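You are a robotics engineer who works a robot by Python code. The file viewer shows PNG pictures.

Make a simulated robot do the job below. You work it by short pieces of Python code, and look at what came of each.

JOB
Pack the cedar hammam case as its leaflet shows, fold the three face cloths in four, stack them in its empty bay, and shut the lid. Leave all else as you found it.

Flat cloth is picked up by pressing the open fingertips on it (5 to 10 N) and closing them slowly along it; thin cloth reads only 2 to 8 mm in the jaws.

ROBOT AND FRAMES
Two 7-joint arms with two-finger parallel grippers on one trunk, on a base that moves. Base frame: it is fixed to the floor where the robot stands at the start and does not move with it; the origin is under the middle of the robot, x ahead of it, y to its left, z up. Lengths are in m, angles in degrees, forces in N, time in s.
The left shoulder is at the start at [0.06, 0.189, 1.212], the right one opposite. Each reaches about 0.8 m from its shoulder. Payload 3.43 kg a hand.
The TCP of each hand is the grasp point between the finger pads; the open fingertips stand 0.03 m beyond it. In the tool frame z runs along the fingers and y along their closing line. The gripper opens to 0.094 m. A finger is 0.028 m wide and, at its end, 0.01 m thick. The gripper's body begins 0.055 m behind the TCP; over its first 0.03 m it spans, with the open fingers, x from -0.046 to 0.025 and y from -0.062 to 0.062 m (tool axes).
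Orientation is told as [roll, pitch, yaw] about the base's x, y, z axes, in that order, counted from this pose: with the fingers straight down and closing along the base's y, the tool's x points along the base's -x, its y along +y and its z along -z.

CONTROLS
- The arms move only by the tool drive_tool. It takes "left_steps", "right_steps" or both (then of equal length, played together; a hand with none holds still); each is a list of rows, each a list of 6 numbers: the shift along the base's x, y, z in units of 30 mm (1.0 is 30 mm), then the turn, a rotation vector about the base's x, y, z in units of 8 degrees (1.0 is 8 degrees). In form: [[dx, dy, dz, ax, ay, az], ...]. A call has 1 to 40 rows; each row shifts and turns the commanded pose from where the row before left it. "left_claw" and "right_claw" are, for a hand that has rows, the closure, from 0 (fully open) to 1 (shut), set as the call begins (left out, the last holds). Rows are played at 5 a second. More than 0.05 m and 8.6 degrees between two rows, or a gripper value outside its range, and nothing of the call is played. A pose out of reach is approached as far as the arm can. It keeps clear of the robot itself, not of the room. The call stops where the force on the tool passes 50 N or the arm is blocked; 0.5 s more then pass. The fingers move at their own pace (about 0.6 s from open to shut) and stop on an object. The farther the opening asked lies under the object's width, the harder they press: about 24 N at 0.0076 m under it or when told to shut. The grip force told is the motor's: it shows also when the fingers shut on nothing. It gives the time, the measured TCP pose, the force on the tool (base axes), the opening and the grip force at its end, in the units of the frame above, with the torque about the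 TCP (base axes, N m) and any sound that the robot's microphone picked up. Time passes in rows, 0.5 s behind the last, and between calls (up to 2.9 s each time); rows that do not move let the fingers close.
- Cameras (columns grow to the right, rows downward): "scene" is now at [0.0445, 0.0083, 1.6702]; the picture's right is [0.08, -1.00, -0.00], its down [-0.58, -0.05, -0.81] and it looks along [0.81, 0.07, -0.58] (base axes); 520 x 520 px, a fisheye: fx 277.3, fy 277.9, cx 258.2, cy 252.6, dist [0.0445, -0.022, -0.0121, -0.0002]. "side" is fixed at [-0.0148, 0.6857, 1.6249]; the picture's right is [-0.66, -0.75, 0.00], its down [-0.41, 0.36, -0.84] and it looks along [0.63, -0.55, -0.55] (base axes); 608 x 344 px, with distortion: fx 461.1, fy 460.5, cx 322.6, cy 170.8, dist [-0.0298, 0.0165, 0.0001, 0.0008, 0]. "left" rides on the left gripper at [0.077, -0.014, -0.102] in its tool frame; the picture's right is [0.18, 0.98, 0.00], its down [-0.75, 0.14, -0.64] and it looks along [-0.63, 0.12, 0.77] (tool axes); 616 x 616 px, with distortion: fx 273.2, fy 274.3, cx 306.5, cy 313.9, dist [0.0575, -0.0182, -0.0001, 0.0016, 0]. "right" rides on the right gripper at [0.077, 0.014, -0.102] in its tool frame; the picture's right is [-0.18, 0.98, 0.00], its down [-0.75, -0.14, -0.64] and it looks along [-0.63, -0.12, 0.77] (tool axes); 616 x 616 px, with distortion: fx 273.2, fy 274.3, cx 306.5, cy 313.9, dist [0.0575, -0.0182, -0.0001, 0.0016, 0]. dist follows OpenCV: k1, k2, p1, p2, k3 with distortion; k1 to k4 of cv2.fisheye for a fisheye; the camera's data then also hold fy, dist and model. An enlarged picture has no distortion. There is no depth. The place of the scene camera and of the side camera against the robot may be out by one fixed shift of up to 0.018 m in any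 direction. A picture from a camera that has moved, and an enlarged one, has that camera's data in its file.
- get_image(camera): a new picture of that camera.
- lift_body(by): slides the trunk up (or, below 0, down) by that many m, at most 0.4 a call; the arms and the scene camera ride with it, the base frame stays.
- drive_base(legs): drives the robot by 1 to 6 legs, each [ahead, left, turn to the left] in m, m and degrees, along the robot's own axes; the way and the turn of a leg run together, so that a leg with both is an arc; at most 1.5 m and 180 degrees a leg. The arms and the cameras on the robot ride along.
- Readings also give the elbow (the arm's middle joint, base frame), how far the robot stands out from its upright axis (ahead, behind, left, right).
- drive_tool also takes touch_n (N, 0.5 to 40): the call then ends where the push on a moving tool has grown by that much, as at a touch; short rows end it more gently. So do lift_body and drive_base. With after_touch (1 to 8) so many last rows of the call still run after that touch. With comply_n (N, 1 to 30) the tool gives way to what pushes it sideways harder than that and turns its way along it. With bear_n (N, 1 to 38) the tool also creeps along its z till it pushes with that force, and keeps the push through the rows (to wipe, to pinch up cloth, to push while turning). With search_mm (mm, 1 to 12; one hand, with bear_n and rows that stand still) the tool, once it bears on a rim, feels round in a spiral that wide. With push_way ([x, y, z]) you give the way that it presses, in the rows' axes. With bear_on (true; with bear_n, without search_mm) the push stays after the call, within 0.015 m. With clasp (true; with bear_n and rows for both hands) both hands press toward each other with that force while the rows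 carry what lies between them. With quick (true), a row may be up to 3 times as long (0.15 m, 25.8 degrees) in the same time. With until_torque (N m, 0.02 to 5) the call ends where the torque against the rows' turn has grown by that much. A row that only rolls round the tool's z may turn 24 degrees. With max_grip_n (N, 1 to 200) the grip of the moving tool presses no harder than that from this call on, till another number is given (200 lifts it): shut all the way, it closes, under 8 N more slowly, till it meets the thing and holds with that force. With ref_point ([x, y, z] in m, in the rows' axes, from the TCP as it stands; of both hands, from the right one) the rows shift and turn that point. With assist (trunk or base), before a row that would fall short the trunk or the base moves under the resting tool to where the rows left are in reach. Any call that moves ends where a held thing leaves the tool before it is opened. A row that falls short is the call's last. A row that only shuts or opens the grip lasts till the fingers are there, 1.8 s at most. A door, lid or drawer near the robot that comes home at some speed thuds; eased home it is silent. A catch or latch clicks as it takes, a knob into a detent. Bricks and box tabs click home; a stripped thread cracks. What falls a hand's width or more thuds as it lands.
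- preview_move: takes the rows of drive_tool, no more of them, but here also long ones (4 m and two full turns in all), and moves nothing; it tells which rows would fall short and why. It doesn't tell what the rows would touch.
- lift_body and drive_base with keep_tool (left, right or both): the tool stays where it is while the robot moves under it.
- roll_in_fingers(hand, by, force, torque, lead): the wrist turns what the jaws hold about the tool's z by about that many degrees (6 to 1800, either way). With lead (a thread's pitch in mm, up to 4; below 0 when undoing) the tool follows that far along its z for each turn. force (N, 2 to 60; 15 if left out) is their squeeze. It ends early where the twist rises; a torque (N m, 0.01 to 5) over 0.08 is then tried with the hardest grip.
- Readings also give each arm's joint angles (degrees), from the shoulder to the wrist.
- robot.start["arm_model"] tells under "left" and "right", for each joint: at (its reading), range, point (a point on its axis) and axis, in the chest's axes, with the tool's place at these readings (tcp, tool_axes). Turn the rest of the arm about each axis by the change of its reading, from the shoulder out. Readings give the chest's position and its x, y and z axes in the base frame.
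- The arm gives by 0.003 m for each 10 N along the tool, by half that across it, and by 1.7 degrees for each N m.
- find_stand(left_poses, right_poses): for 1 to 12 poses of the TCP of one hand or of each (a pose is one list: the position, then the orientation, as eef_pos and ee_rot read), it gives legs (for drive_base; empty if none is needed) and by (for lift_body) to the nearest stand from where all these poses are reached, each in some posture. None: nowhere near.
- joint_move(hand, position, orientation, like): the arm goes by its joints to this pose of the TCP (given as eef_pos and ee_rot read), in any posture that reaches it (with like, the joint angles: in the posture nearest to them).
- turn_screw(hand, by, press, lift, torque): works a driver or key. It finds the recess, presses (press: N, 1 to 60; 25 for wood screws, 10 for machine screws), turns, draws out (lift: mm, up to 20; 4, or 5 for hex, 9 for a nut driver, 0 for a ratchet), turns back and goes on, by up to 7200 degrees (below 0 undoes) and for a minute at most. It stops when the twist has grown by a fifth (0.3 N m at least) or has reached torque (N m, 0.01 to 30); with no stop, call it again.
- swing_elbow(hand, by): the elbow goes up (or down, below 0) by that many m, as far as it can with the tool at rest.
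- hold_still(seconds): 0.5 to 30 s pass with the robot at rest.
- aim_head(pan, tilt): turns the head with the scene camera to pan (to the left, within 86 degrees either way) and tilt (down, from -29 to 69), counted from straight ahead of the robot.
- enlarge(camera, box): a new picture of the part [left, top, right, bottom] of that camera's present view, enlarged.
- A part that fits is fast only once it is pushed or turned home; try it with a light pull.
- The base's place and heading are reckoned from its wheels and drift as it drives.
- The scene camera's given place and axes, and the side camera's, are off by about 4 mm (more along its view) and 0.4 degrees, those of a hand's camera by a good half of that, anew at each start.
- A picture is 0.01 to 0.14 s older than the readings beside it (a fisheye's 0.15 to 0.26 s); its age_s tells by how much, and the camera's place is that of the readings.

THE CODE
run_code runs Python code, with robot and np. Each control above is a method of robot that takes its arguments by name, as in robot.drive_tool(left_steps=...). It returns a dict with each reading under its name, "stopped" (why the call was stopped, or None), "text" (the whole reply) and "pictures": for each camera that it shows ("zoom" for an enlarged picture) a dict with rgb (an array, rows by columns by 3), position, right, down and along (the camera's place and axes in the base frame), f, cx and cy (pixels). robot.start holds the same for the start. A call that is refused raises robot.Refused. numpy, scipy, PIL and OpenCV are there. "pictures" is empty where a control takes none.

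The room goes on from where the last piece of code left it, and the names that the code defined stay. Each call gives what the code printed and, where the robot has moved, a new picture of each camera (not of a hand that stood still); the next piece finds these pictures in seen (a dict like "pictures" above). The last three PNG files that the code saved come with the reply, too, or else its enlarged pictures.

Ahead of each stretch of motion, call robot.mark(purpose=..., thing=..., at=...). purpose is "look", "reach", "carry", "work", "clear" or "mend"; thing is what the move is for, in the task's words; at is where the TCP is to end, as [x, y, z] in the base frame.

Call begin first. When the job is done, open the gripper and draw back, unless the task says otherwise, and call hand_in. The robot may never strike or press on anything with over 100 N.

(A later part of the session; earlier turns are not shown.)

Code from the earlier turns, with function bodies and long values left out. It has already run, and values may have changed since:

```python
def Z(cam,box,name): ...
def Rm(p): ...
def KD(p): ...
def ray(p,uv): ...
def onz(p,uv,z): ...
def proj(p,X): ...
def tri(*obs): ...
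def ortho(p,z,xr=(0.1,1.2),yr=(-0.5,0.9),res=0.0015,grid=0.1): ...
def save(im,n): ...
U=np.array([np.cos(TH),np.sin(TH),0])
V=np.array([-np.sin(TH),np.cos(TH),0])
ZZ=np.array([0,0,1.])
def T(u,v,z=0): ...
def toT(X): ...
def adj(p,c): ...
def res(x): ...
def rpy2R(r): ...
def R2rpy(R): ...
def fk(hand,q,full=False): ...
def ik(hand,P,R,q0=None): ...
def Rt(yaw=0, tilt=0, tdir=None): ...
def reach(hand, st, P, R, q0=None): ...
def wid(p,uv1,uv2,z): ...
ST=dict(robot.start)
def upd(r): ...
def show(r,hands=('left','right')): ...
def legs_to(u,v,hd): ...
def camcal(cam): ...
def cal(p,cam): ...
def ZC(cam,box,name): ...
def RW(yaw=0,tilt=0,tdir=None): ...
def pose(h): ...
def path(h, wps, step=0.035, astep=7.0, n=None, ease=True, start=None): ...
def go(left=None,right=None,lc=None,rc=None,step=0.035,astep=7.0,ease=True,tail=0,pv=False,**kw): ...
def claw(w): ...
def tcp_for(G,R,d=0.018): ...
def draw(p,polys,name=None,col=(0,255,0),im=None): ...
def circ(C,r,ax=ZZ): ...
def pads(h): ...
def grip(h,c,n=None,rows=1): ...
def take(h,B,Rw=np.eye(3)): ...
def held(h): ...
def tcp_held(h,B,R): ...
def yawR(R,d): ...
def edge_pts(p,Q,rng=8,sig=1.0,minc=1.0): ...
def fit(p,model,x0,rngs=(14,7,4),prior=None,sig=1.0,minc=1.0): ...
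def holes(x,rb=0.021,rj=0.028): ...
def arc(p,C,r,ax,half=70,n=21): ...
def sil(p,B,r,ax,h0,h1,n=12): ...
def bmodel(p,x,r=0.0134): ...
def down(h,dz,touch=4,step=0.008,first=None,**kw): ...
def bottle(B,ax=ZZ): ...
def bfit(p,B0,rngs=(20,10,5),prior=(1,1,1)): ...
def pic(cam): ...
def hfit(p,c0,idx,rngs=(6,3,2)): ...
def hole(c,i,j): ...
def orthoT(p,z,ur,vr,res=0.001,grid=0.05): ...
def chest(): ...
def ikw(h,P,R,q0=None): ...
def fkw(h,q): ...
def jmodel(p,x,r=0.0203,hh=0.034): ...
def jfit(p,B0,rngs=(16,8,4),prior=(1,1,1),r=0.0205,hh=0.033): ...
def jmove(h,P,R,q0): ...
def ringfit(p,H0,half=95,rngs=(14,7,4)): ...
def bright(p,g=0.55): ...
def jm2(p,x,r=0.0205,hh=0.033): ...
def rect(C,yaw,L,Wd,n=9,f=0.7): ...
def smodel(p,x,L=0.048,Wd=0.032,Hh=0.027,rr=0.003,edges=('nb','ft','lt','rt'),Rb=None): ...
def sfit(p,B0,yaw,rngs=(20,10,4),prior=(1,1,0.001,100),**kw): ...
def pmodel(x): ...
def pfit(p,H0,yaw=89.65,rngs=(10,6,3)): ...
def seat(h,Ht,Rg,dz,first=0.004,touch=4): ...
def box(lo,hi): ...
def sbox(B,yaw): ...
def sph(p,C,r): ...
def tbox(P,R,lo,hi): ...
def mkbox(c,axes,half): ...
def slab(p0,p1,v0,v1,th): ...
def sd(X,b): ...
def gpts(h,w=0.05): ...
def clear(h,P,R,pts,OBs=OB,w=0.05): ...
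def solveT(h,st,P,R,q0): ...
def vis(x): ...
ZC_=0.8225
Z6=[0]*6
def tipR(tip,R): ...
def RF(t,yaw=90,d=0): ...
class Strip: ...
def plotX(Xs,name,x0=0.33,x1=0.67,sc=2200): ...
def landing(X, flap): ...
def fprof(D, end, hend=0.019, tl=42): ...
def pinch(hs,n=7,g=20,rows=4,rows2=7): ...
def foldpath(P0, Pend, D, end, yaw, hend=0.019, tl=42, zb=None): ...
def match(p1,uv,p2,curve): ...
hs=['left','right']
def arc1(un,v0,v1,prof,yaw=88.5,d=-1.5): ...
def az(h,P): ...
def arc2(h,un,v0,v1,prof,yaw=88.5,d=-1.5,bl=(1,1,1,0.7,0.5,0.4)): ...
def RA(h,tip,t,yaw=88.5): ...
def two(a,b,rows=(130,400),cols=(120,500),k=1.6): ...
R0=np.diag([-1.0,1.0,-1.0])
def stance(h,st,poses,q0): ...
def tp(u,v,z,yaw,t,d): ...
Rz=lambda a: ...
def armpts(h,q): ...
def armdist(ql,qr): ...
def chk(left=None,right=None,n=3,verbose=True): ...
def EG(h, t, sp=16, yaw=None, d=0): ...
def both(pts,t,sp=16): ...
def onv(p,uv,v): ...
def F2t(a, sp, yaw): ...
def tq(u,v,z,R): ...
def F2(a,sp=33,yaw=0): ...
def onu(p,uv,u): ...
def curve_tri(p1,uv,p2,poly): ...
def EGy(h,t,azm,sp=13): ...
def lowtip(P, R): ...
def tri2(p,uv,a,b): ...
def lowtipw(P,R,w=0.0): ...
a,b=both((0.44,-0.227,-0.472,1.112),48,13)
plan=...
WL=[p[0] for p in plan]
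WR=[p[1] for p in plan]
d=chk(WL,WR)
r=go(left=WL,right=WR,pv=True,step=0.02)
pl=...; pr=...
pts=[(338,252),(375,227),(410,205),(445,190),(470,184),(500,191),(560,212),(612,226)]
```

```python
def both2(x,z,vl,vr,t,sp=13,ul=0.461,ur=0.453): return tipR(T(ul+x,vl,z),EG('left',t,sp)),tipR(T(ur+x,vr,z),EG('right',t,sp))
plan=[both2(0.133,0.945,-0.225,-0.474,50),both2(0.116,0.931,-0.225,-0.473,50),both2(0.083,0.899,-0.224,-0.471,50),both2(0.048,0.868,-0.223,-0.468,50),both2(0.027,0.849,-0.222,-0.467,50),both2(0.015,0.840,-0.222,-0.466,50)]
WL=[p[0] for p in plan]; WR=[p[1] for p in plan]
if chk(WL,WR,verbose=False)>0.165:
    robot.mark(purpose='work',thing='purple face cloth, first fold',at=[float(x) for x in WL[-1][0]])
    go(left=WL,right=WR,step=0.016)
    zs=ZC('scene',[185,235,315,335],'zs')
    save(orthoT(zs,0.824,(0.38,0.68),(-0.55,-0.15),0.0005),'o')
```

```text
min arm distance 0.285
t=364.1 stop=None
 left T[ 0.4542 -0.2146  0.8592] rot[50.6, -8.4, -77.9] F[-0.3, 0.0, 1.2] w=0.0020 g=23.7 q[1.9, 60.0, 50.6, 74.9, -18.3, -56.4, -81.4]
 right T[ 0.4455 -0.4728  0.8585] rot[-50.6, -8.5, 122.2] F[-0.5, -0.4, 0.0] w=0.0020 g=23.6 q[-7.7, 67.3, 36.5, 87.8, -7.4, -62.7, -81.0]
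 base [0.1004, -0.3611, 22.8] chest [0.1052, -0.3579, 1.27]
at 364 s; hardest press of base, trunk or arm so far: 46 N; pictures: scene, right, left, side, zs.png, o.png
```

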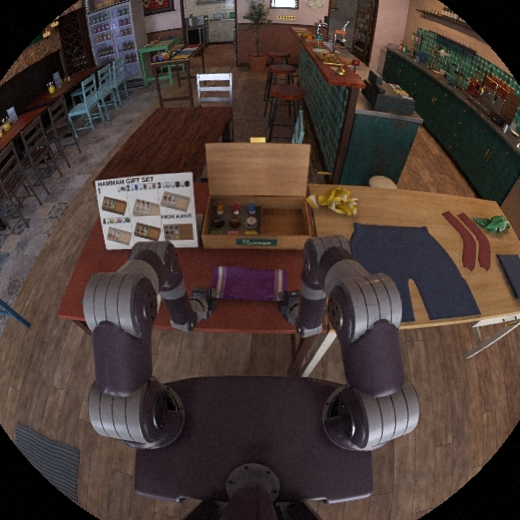

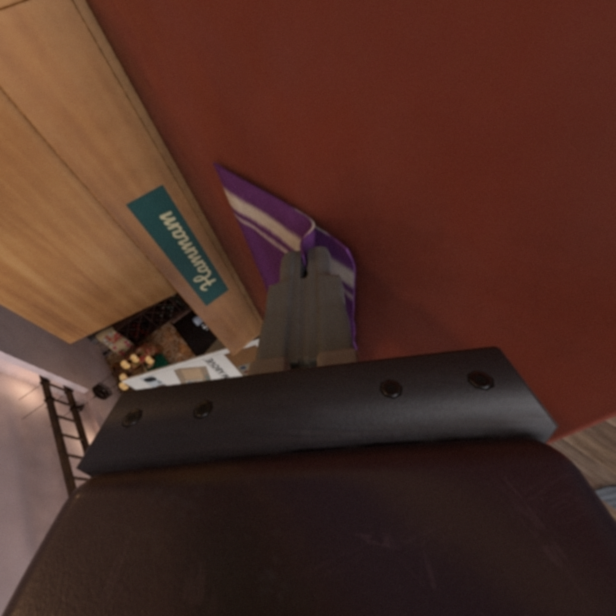

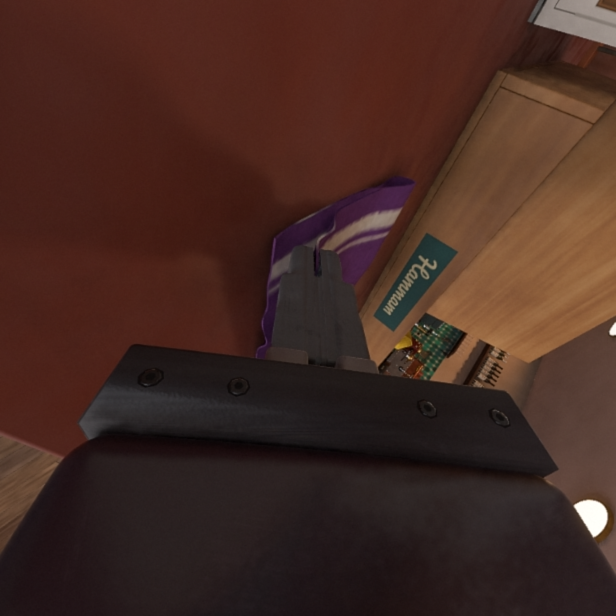

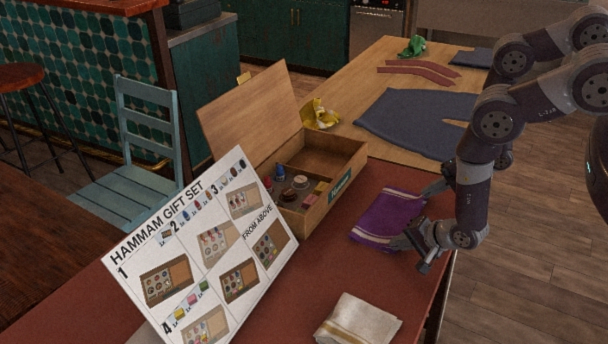

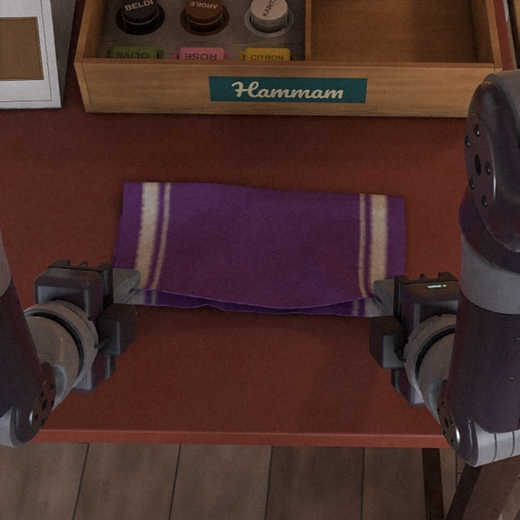

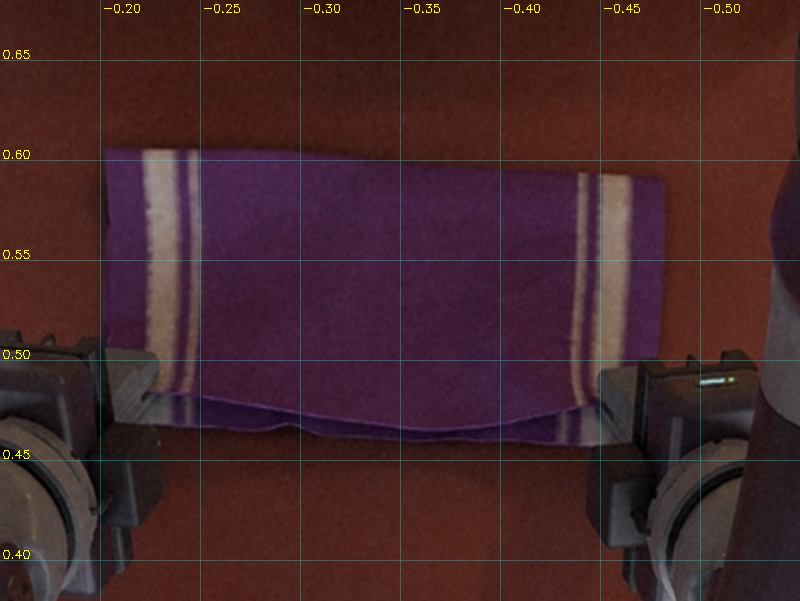

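```python
PL,RL=pose('left'); PR,RR=pose('right')
robot.mark(purpose='clear',thing='purple face cloth',at=[float(x) for x in PL-0.06*U+0.03*ZZ])
r=upd(robot.drive_tool(left_steps=[Z6],right_steps=[Z6],left_claw=claw(0.014),right_claw=claw(0.014))); show(r)
go(left=[(PL-0.025*U+0.006*ZZ,RL),(PL-0.06*U+0.04*ZZ+0.03*V,RL),(PL-0.07*U+0.075*ZZ+0.07*V,RL)],right=[(PR-0.025*U+0.006*ZZ,RR),(PR-0.04*U+0.03*ZZ,RR),(PR-0.03*U+0.06*ZZ,RR)],step=0.022)
zs=ZC('scene',[185,235,315,335],'zs')
save(orthoT(zs,0.824,(0.38,0.68),(-0.55,-0.15),0.0005),'o')
def press2(u,v,z,yaw,t):
    R=RW(yaw,t,yaw); return (T(u,v,z)-0.011*R[:,0]-0.0295*R[:,2],R)
for t in (12,20):
    WR=[press2(0.50,-0.40,0.89,35,t+12),press2(0.527,-0.345,0.86,-3,t),press2(0.527,-0.345,0.825,-3,t),press2(0.49,-0.39,0.825,45,t),press2(0.461,-0.43,0.825,90,t)]
    chk(None,WR); r=go(right=WR,pv=True)
```

```text
t=364.7 stop=None
 left T[ 0.4541 -0.215   0.8592] rot[50.6, -8.4, -77.9] F[-0.5, -0.1, 1.1] w=0.0139 g=0.1 q[1.9, 60.0, 50.6, 74.9, -18.2, -56.3, -81.4]
 right T[ 0.4453 -0.4727  0.8584] rot[-51.0, -8.4, 122.3] F[-0.4, -0.4, 0.3] w=0.0139 g=0.1 q[-7.8, 67.5, 36.7, 87.6, -7.3, -63.3, -81.2]
 base [0.1004, -0.3611, 22.8] chest [0.1053, -0.358, 1.2699]
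  ! left_mean force: [-0.34, 0.06, 1.23]
  ! right_mean force: [-0.53, -0.4, 0.12]
t=366.8 stop=None
 left T[ 0.384  -0.1443  0.9338] rot[50.5, -8.3, -77.9] F[-0.6, 0.2, 1.0] w=0.0139 g=0.0 q[20.6, 40.4, 58.6, 93.8, -33.2, -61.5, -88.3]
 right T[ 0.415  -0.4726  0.9186] rot[-50.4, -8.4, 122.1] F[-0.9, -0.8, -0.3] w=0.0139 g=0.1 q[-8.8, 55.9, 37.7, 103.2, -6.2, -67.7, -81.4]
 base [0.1004, -0.3611, 22.8] chest [0.1044, -0.3578, 1.2724]
d 0.317 [21, 40, 58, 94, -33, -61, -88] 0.0 [-14, 70, -2, 95, -56, -10, 37] 0.004
d 0.286 [21, 40, 58, 94, -33, -61, -88] 0.0 [-20, 84, -12, 82, -148, -8, 170] 39.654
d 0.286 [21, 40, 58, 94, -33, -61, -88] 0.0 [-20, 89, -12, 77, -148, -8, 170] 39.1
d 0.305 [21, 40, 58, 94, -33, -61, -88] 0.0 [-17, 87, -12, 81, -157, -14, 132] 0.0
d 0.335 [21, 40, 58, 94, -33, -61, -88] 0.0 [-11, 84, -9, 85, -146, -21, 70] 0.0
min arm distance 0.286
31 right hand would fall short: row 12, 13, 14, 15, 16 (row 12: the arm can't take that pose from this posture; short by 0.005 m and 2.0 degrees; another posture of the arm reaches the last pose; with assist the robot looks for a place from which the rows are in reach)
d 0.319 [21, 40, 58, 94, -33, -61, -88] 0.0 [-13, 63, 12, 93, -32, -21, 12] 0.001
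d 0.259 [21, 40, 58, 94, -33, -61, -88] 0.0 [-26, 85, -12, 77, 142, -16, -115] 0.002
d 0.252 [21, 40, 58, 94, -33, -61, -88] 0.0 [-26, 91, -12, 71, 141, -16, -114] 0.0
d 0.31 [21, 40, 58, 94, -33, -61, -88] 0.0 [-15, 85, -10, 88, 91, 10, -119] 0.001
d 0.347 [21, 40, 58, 94, -33, -61, -88] 0.0 [-7, 86, -11, 86, 52, 26, -131] 0.0
min arm distance 0.252
31 every row is in reach
at 367 s; hardest press of base, trunk or arm so far: 46 N; pictures: scene, right, left, side, zs.png, o.png
```

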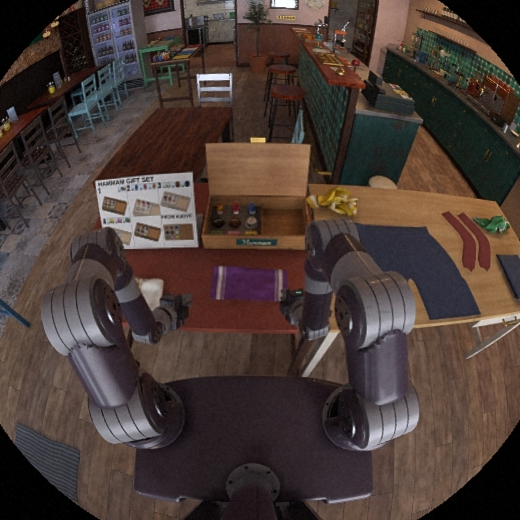

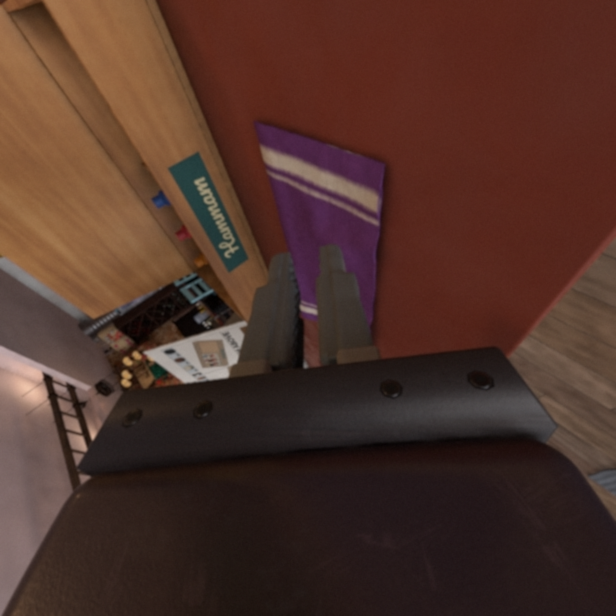

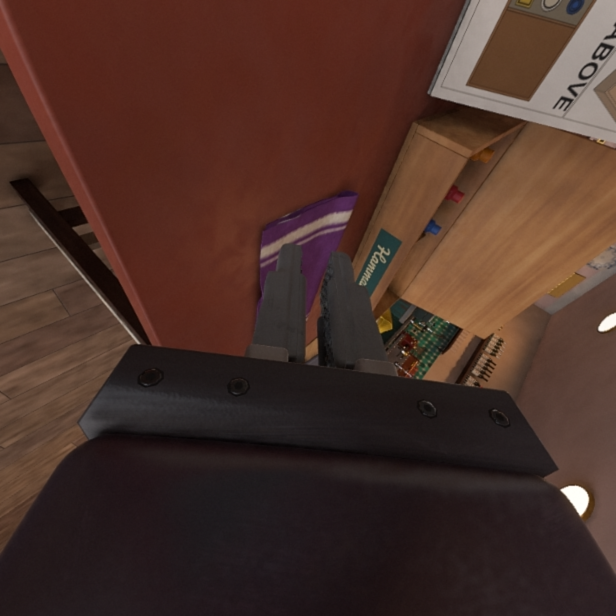

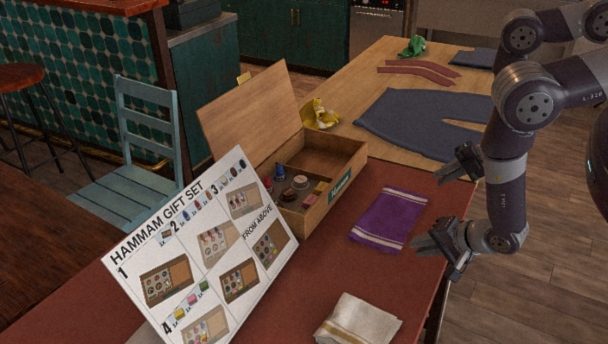

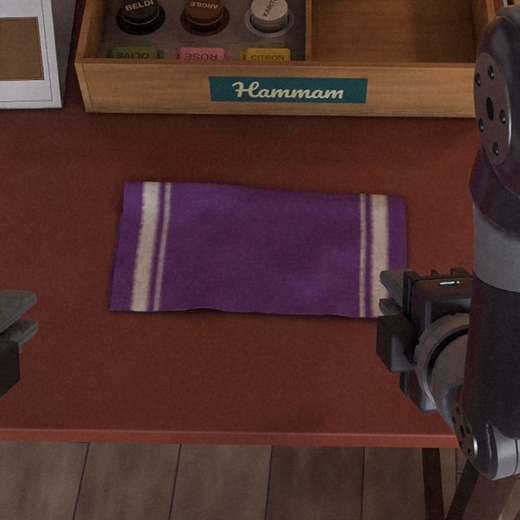

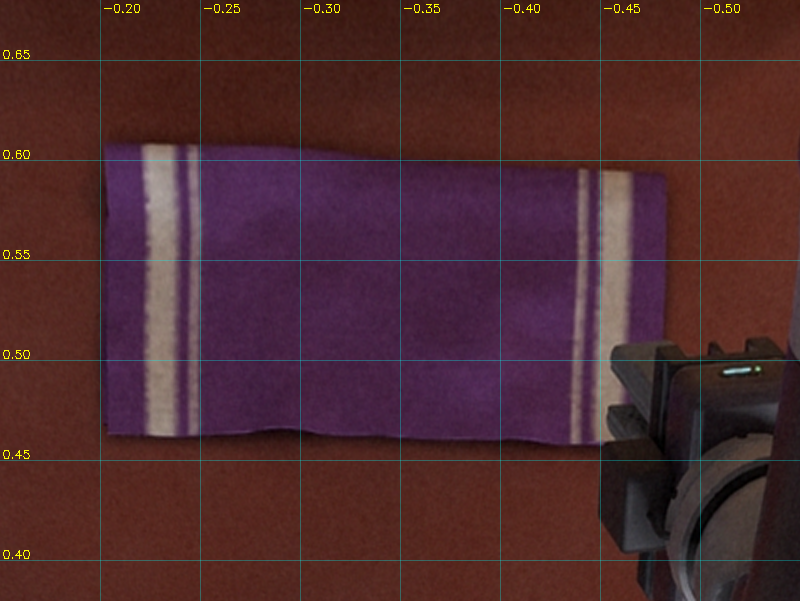

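```python
for h in hs: print(h,toT(pose(h)[0]),ST[h+'_joint angles'],ST[h+'_grip_width'])
print(np.round(R0,2).tolist())
for t in (34,40):
    WR=[press2(0.49,-0.41,0.89,40,t+6),press2(0.523,-0.349,0.858,-2,t),press2(0.528,-0.347,0.825,-2,t),press2(0.492,-0.39,0.825,45,t),press2(0.461,-0.43,0.825,90,t)]
    chk(None,WR); r=go(right=WR,pv=True)
```

```text
left [ 0.384  -0.1443  0.9338] [20.6, 40.4, 58.6, 93.8, -33.2, -61.5, -88.3] 0.0139
right [ 0.415  -0.4726  0.9186] [-8.8, 55.9, 37.7, 103.2, -6.2, -67.7, -81.4] 0.0139
[[-1.0, 0.0, 0.0], [0.0, 1.0, 0.0], [0.0, 0.0, -1.0]]
d 0.331 [21, 40, 58, 94, -33, -61, -88] 0.0 [-8, 62, 18, 95, -35, -35, 5] 0.0
d 0.237 [21, 40, 58, 94, -33, -61, -88] 0.0 [-29, 77, 2, 83, 57, -21, -28] 0.001
d 0.229 [21, 40, 58, 94, -33, -61, -88] 0.0 [-29, 84, 1, 76, 58, -20, -30] 0.0
d 0.321 [21, 40, 58, 94, -33, -61, -88] 0.0 [-11, 78, 5, 88, -42, -27, 10] 0.0
d 0.367 [21, 40, 58, 94, -33, -61, -88] 0.0 [0, 86, -4, 80, -114, -38, 31] 0.0
min arm distance 0.229
31 every row is in reach
d 0.334 [21, 40, 58, 94, -33, -61, -88] 0.0 [-7, 63, 21, 95, -34, -44, 2] 0.0
d 0.228 [21, 40, 58, 94, -33, -61, -88] 0.0 [-30, 75, 8, 82, 47, -29, -17] 0.001
d 0.22 [21, 40, 58, 94, -33, -61, -88] 0.0 [-30, 82, 7, 75, 48, -28, -18] 0.0
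d 0.325 [21, 40, 58, 94, -33, -61, -88] 0.0 [-10, 77, 11, 86, -39, -36, 5] 0.0
d 0.376 [21, 40, 58, 94, -33, -61, -88] 0.0 [2, 87, -1, 75, -112, -44, 27] 0.0
min arm distance 0.22
31 every row is in reach
at 367 s; hardest press of base, trunk or arm so far: 46 N; pictures: scene, side
```

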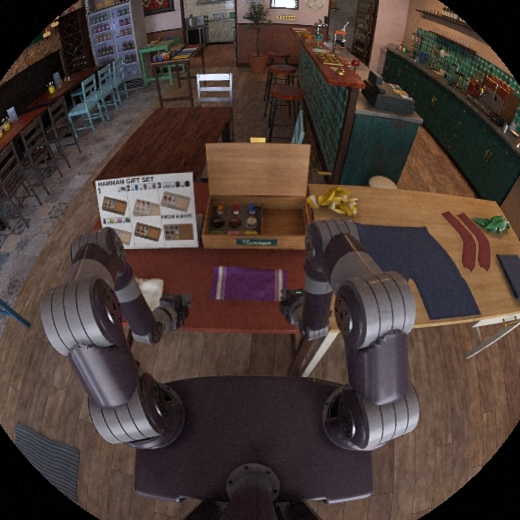

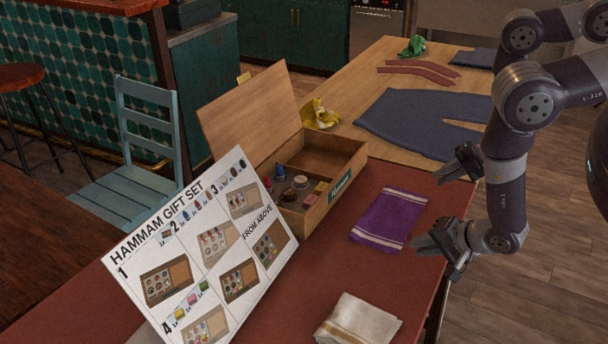

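```python
t=36
WR=[press2(0.49,-0.41,0.895,40,t+6),press2(0.523,-0.349,0.858,-2,t),press2(0.528,-0.347,0.827,-2,t)]
robot.mark(purpose='reach',thing='purple face cloth, middle of the strip',at=[float(x) for x in WR[-1][0]])
go(right=WR,rc=0.0,step=0.025)
tq0=np.array(ST['right_torque']); f0=np.array(ST['right_force'])
r=upd(robot.drive_tool(right_steps=[Z6]*5,bear_n=9,push_way=[0,0,-1])); show(r,['right'])
print('torque about u',(np.array(ST['right_torque'])-tq0)@U,'force',np.array(ST['right_force'])-f0)
pr=pic('right')
```

```text
t=371.3 stop=None
 right T[ 0.52   -0.3466  0.857 ] rot[0.1, -35.9, 19.9] F[-0.1, -0.6, -0.1] w=0.0938 g=0.0 q[-29.2, 80.3, 7.7, 73.8, 54.5, -22.5, -25.4]
 base [0.1004, -0.3611, 22.8] chest [0.1045, -0.3567, 1.2727]
t=372.6 stop=None
 right T[ 0.5201 -0.3464  0.8544] rot[0.0, -36.2, 20.0] F[-1.8, -2.6, 9.9] w=0.0938 g=0.1 q[-29.2, 81.2, 7.4, 73.0, 54.9, -22.6, -25.8]
 base [0.1004, -0.3611, 22.8] chest [0.1032, -0.3576, 1.2727]
  ! left_mean force: [-0.68, -0.16, 0.83]
  ! right_mean force: [-1.26, -1.81, 7.36]
torque about u -0.11185372546664629 force [-1.7 -2.  10. ]
at 373 s; hardest press of base, trunk or arm so far: 46 N; pictures: scene, right, side
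```

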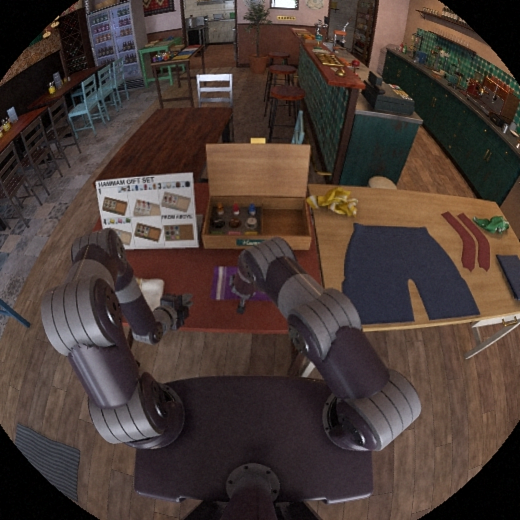

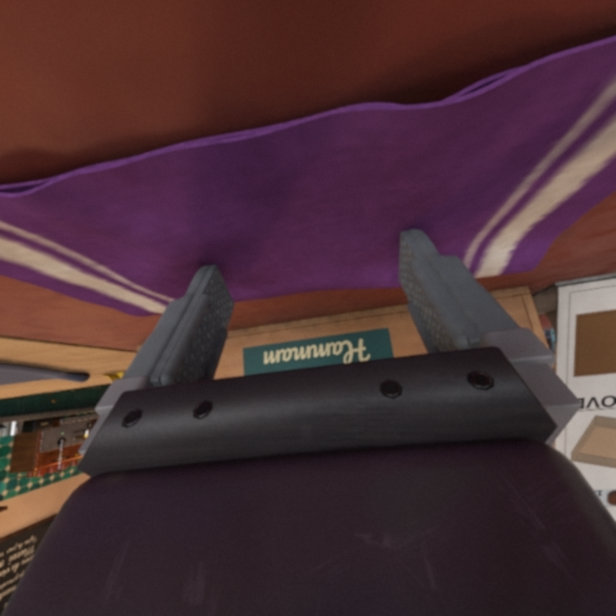

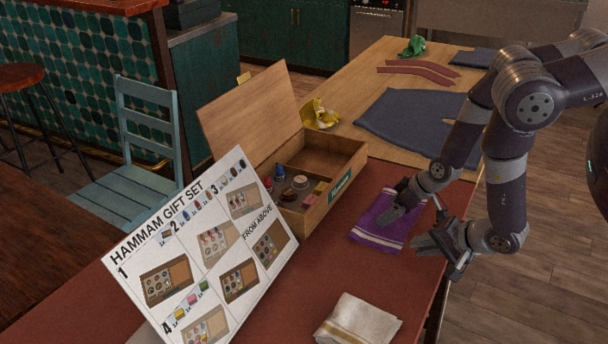

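```python
P,R=pose('right'); zc=P[2]+(0.011*R[:,0]+0.0295*R[:,2])[2]
WR=[press2(0.528+(0.468-0.528)*f,-0.347+(-0.43+0.347)*f,zc,-2+91*f,t) for f in np.linspace(0,1,7)[1:]]
d=chk(None,WR,verbose=False); r=go(right=WR,pv=True,step=0.012,astep=4.5)
if d>0.165 and 'every row' in r['text']:
    robot.mark(purpose='work',thing='purple face cloth, turn the strip so that one end is at the table edge',at=[float(x) for x in WR[-1][0]])
    go(right=WR,step=0.012,astep=4.5,bear_n=9,push_way=[0,0,-1])
    pr=pic('right'); pl=pic('left')
    zs=ZC('scene',[225,245,335,355],'zs')
    zp=ZC('side',[355,170,485,270],'zp')
```

```text
min arm distance 0.239
22 every row is in reach
t=377.5 stop=None
 right T[ 0.4703 -0.4401  0.8541] rot[-0.5, -36.2, 111.5] F[0.8, 1.2, 10.0] w=0.0938 g=0.1 q[1.0, 84.3, 2.6, 73.0, -114.0, -40.3, 31.2]
 base [0.1004, -0.3611, 22.8] chest [0.1041, -0.3577, 1.2726]
at 377 s; hardest press of base, trunk or arm so far: 46 N; pictures: scene, right, side, zs.png, zp.png
```

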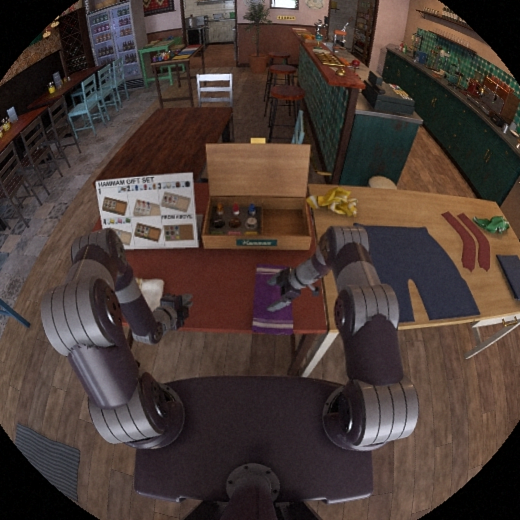

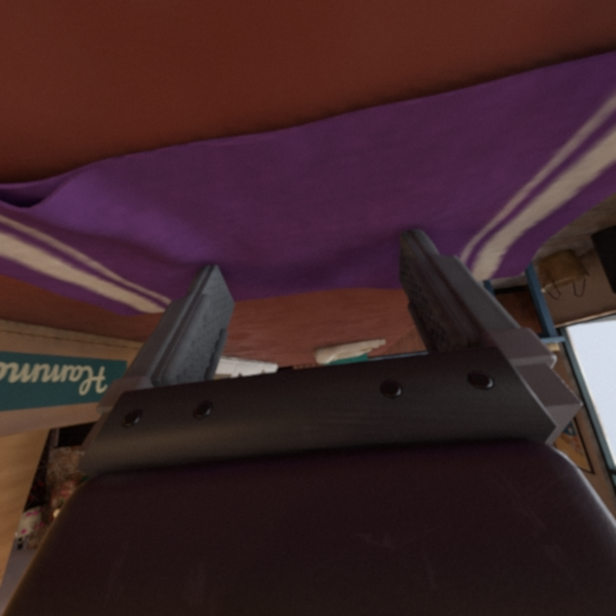

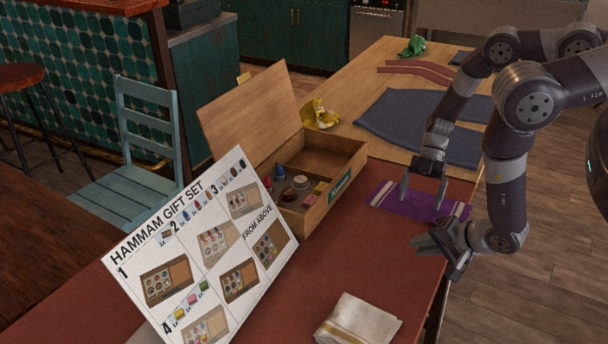

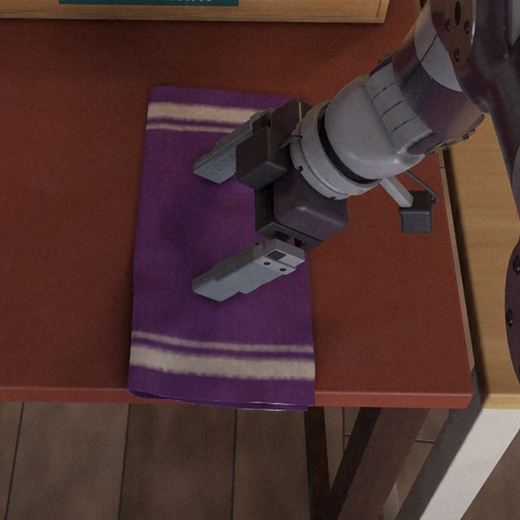

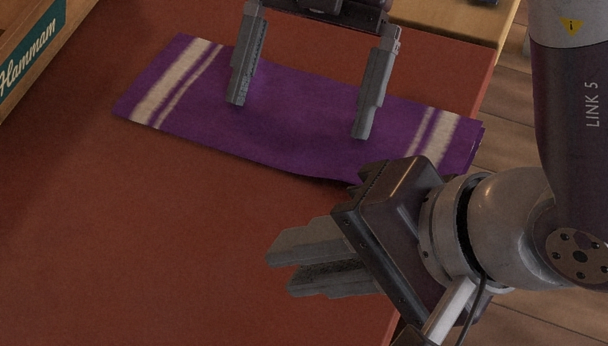

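```python
save(orthoT(zs,0.822,(0.30,0.64),(-0.56,-0.30),0.0004),'o')
print('end mid',toT(onz(zs,[(220,407)],0.821)),'edge',toT(onz(zs,[(400,393)],0.819)),toT(onz(zs,[(60,388)],0.819)),'far end',toT(onz(zs,[(215,91)],0.823)))
```

```text
end mid [ 0.3335 -0.4236  0.821 ] edge [ 0.3463 -0.5572  0.819 ] [ 0.3474 -0.3053  0.819 ] far end [ 0.6152 -0.4253  0.823 ]
at 377 s; hardest press of base, trunk or arm so far: 46 N; pictures: o.png
```

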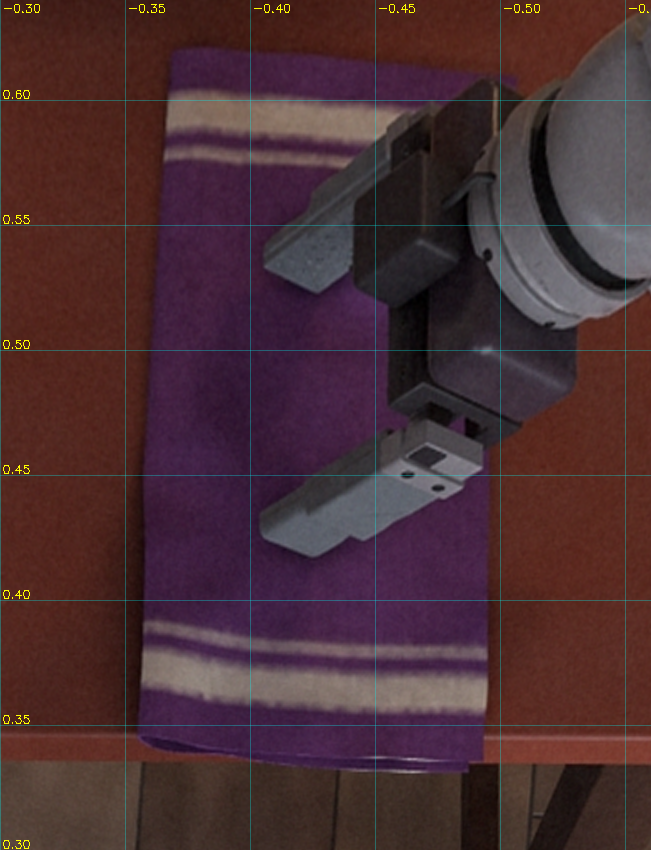

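```python
P,R=pose('right')
go(right=[(P-0.012*U+0.045*V,Rz(1.5)@R)],step=0.012,bear_n=9,push_way=[0,0,-1])
zs=ZC('scene',[215,245,325,355],'zs')
save(orthoT(zs,0.822,(0.30,0.64),(-0.52,-0.26),0.0004),'o')
sp=22
pre=both((0.298,-0.337,-0.437,0.822),64,sp)
P,R=pose('right'); PL,RL=pose('left')
WR=[(P+0.04*ZZ,R),tipR(T(0.37,-0.44,0.895),EG('right',32,30)),tipR(T(0.305,-0.44,0.86),EG('right',54,24)),pre[1]]
WL=[(PL,RL),tipR(T(0.36,-0.21,0.90),EG('left',53,15)),tipR(T(0.305,-0.285,0.86),EG('left',59,19)),pre[0]]
d=chk(WL,WR); r=go(left=WL,right=WR,pv=True,step=0.028)
```

```text
t=378.9 stop=None
 right T[ 0.4579 -0.3955  0.8543] rot[-0.4, -35.7, 112.8] F[1.0, -2.2, 7.9] w=0.0938 g=0.1 q[-5.0, 82.7, 4.1, 74.7, -109.1, -37.9, 30.3]
 base [0.1004, -0.3611, 22.8] chest [0.1043, -0.3579, 1.2725]
d 0.323 [20, 40, 58, 94, -33, -61, -88] 0.0 [-5, 76, 4, 81, -110, -38, 31] 0.0
d 0.301 [11, 44, 67, 93, -25, -77, -91] 0.0 [0, 45, 49, 99, -39, -52, -64] 0.0
d 0.221 [-16, 60, 75, 80, -5, -96, -83] 0.0 [-11, 60, 69, 87, -14, -92, -83] 0.0
d 0.162 [-39, 74, 71, 66, 13, -96, -72] 0.0 [-22, 77, 68, 70, -1, -102, -80] 0.0
min arm distance 0.162
12 every row is in reach
at 379 s; hardest press of base, trunk or arm so far: 46 N; pictures: scene, right, side, zs.png, o.png
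```

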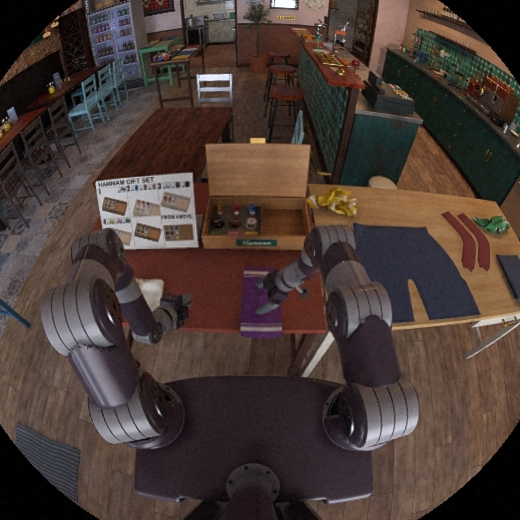

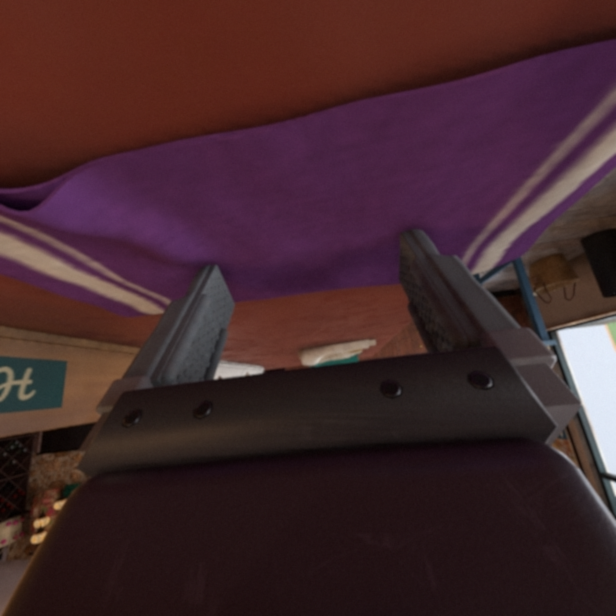

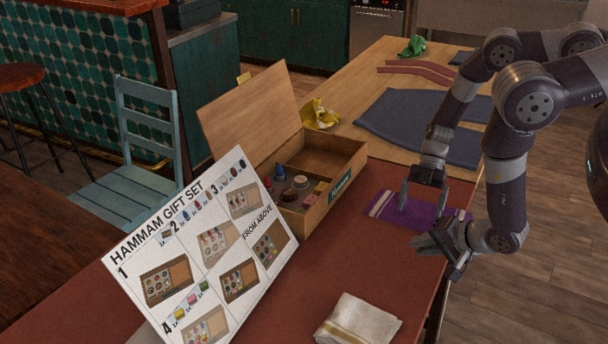

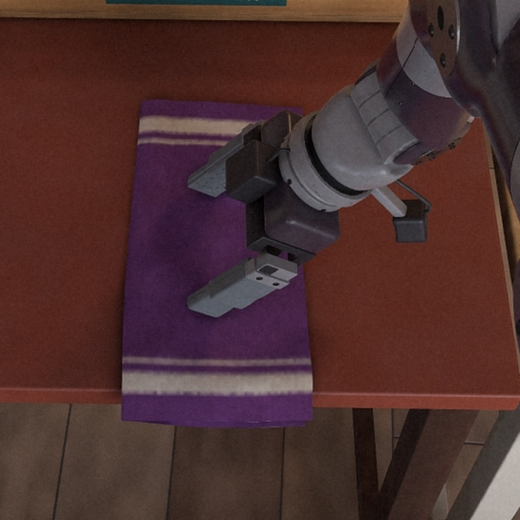

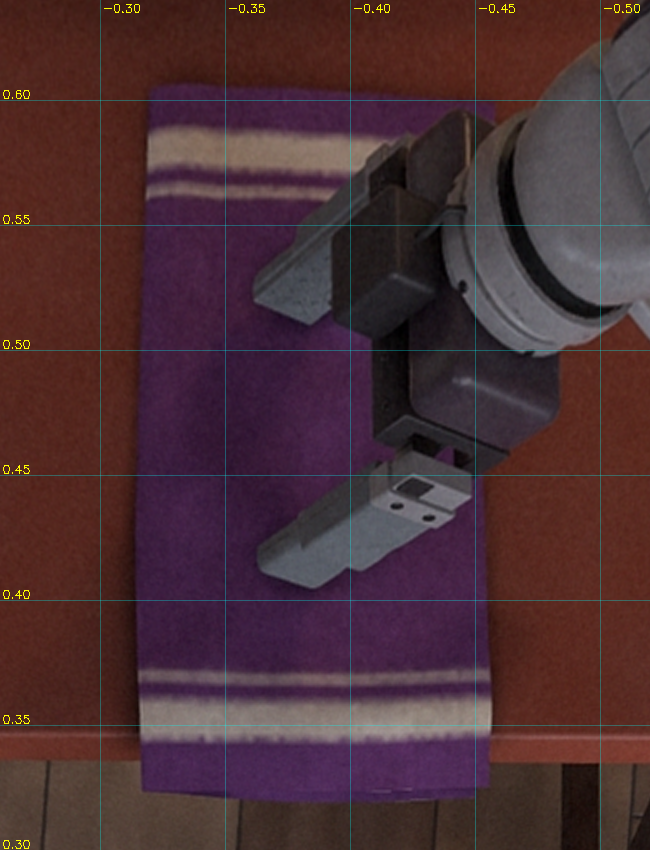

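```python
sp=28
pre=both((0.300,-0.338,-0.440,0.822),64,sp)
WR=[(P+0.04*ZZ,R),tipR(T(0.37,-0.44,0.895),EG('right',32,32)),tipR(T(0.303,-0.445,0.865),EG('right',54,29)),pre[1]]
WL=[(PL,RL),tipR(T(0.36,-0.21,0.90),EG('left',53,18)),tipR(T(0.305,-0.285,0.86),EG('left',59,25)),pre[0]]
d=chk(WL,WR); r=go(left=WL,right=WR,pv=True,step=0.028)
if d>0.18 and 'every row' in r['text']:
    robot.mark(purpose='reach',thing='purple face cloth, its overhanging end',at=[float(x) for x in WR[-1][0]])
    go(left=WL,right=WR,step=0.026,lc=claw(0.048))
    zl=ZC('left',[190,110,490,410],'zl'); zr=ZC('right',[130,110,430,410],'zr')
    zs=ZC('scene',[215,245,325,355],'zs')
```

```text
d 0.323 [20, 40, 58, 94, -33, -61, -88] 0.0 [-5, 76, 4, 81, -110, -38, 31] 0.0
d 0.308 [14, 45, 66, 93, -31, -75, -92] 0.0 [2, 46, 48, 99, -42, -53, -63] 0.0
d 0.242 [-3, 61, 73, 80, -23, -94, -90] 0.0 [1, 61, 67, 88, -29, -90, -90] 0.0
d 0.187 [-27, 76, 70, 66, -4, -98, -80] 0.0 [-5, 79, 66, 70, -23, -99, -91] 0.0
min arm distance 0.187
12 every row is in reach
t=382.5 stop=None
 left T[ 0.2762 -0.3244  0.834 ] rot[66.8, -11.8, -93.5] F[-1.0, 0.4, 1.0] w=0.0479 g=0.0 q[-26.4, 75.6, 68.5, 67.6, -4.7, -99.0, -79.9]
 right T[ 0.2748 -0.4523  0.8306] rot[-66.0, -12.0, 137.8] F[0.3, -0.9, -0.4] w=0.0938 g=0.2 q[-5.7, 80.4, 62.7, 73.6, -22.7, -100.3, -91.5]
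 base [0.1004, -0.3611, 22.8] chest [0.1041, -0.3587, 1.2713]
at 383 s; hardest press of base, trunk or arm so far: 46 N; pictures: scene, right, left, side, zl.png, zr.png, zs.png
```

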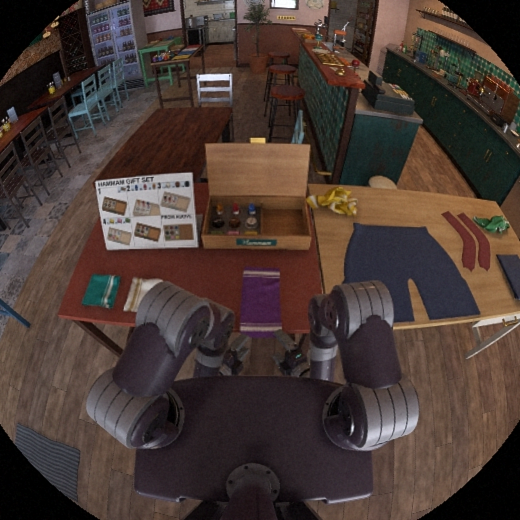

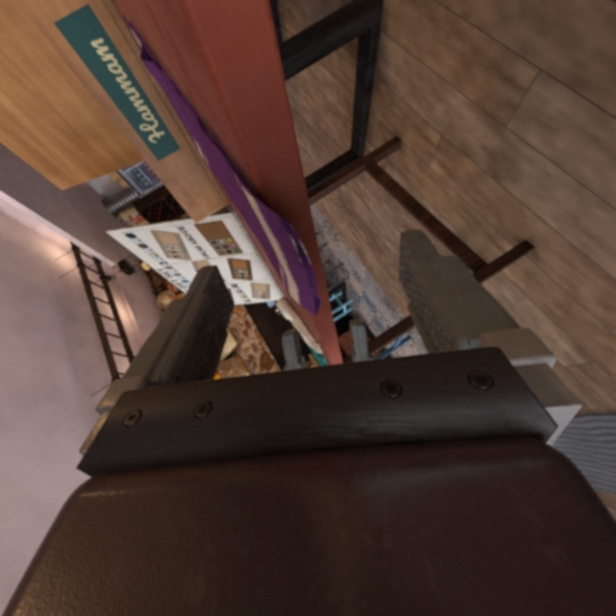

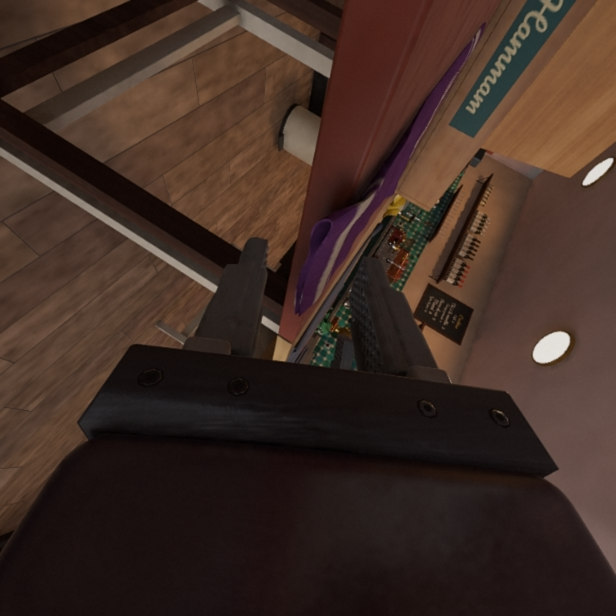

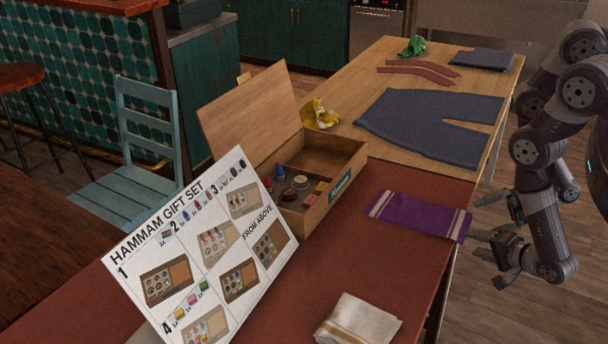

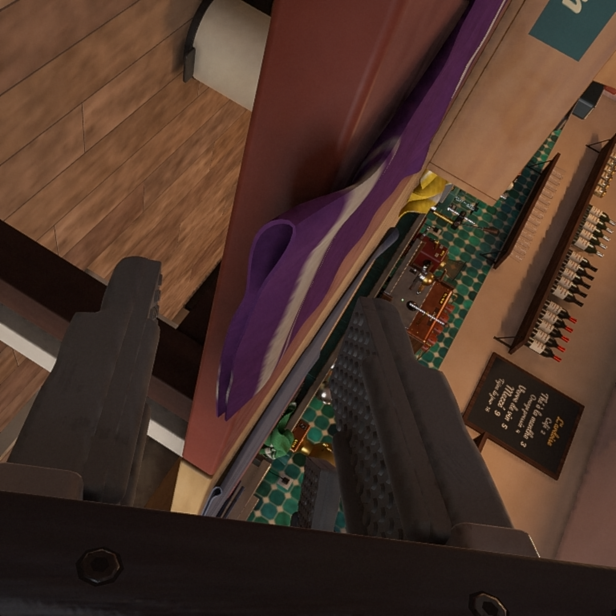

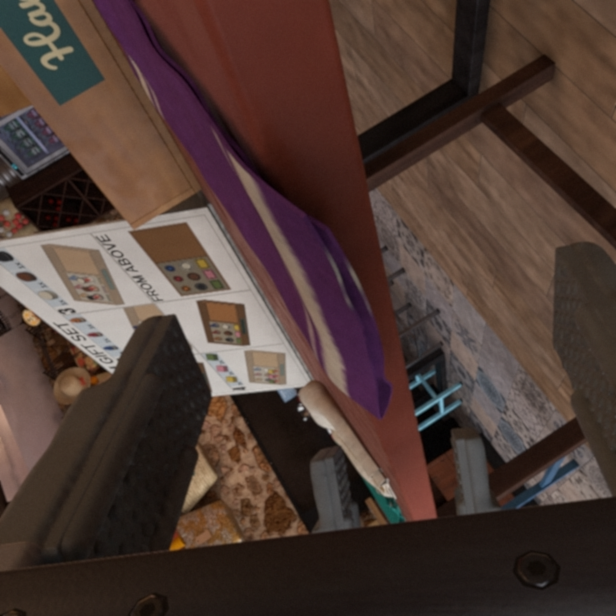

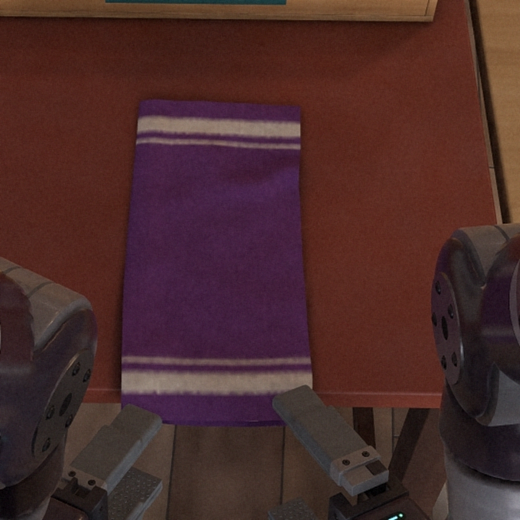

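```python
GL2=EG('left',64,sp); GR2=EG('right',64,sp)
WL=[tipR(T(0.312,-0.341,0.817),GL2),tipR(T(0.344,-0.343,0.817),GL2),tipR(T(0.344,-0.343,0.833),GL2)]
WR=[tipR(T(0.312,-0.439,0.817),GR2),tipR(T(0.341,-0.437,0.817),GR2),tipR(T(0.341,-0.437,0.833),GR2)]
if chk(WL,WR,verbose=False)>0.17:
    robot.mark(purpose='reach',thing='purple face cloth, its overhanging end',at=[float(x) for x in WR[-1][0]])
    go(left=WL,right=WR,step=0.008,lc=claw(0.048),rc=claw(0.048))
    zl0=ZC('left',[210,190,390,370],'zl0'); zr0=ZC('right',[230,190,410,370],'zr0')
    r=upd(robot.drive_tool(left_steps=[Z6],right_steps=[Z6],left_claw=1.0,right_claw=1.0,max_grip_n=16)); show(r)
    zl=ZC('left',[240,180,400,340],'zl'); zr=ZC('right',[225,180,385,340],'zr')
    save(np.concatenate([np.concatenate([zl0['rgb'],zr0['rgb']],1),np.concatenate([zl['rgb'],zr['rgb']],1)],0),'h')
```

```text
min arm distance 0.179
t=384.6 stop=None
 left T[ 0.3207 -0.3292  0.8445] rot[66.7, -11.7, -93.5] F[-1.0, 0.9, 0.9] w=0.0479 g=0.1 q[-20.6, 71.2, 65.5, 68.8, -9.9, -92.4, -81.9]
 right T[ 0.3162 -0.4508  0.844 ] rot[-66.7, -12.3, 137.7] F[-0.7, -1.3, -0.3] w=0.0479 g=0.0 q[-4.6, 75.3, 60.3, 75.1, -23.4, -95.5, -89.5]
 base [0.1004, -0.3611, 22.8] chest [0.1043, -0.3586, 1.2713]
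t=387.3 stop=None
 left T[ 0.3173 -0.3282  0.8441] rot[66.5, -11.8, -93.4] F[-6.7, -0.3, 1.8] w=0.0061 g=18.6 q[-20.7, 71.2, 65.7, 69.0, -9.9, -92.6, -81.9]
 right T[ 0.3167 -0.4513  0.8443] rot[-66.9, -11.9, 137.7] F[-1.0, -0.7, -0.6] w=0.0031 g=14.2 q[-4.4, 75.4, 60.3, 74.9, -23.4, -95.5, -89.8]
 base [0.1004, -0.3611, 22.8] chest [0.1033, -0.359, 1.2711]
  ! left_mean force: [-4.54, -0.75, -0.26]
  ! right_mean force: [-0.51, -0.86, -0.17]
at 387 s; hardest press of base, trunk or arm so far: 46 N; pictures: scene, right, left, side, zl.png, zr.png, h.png
```

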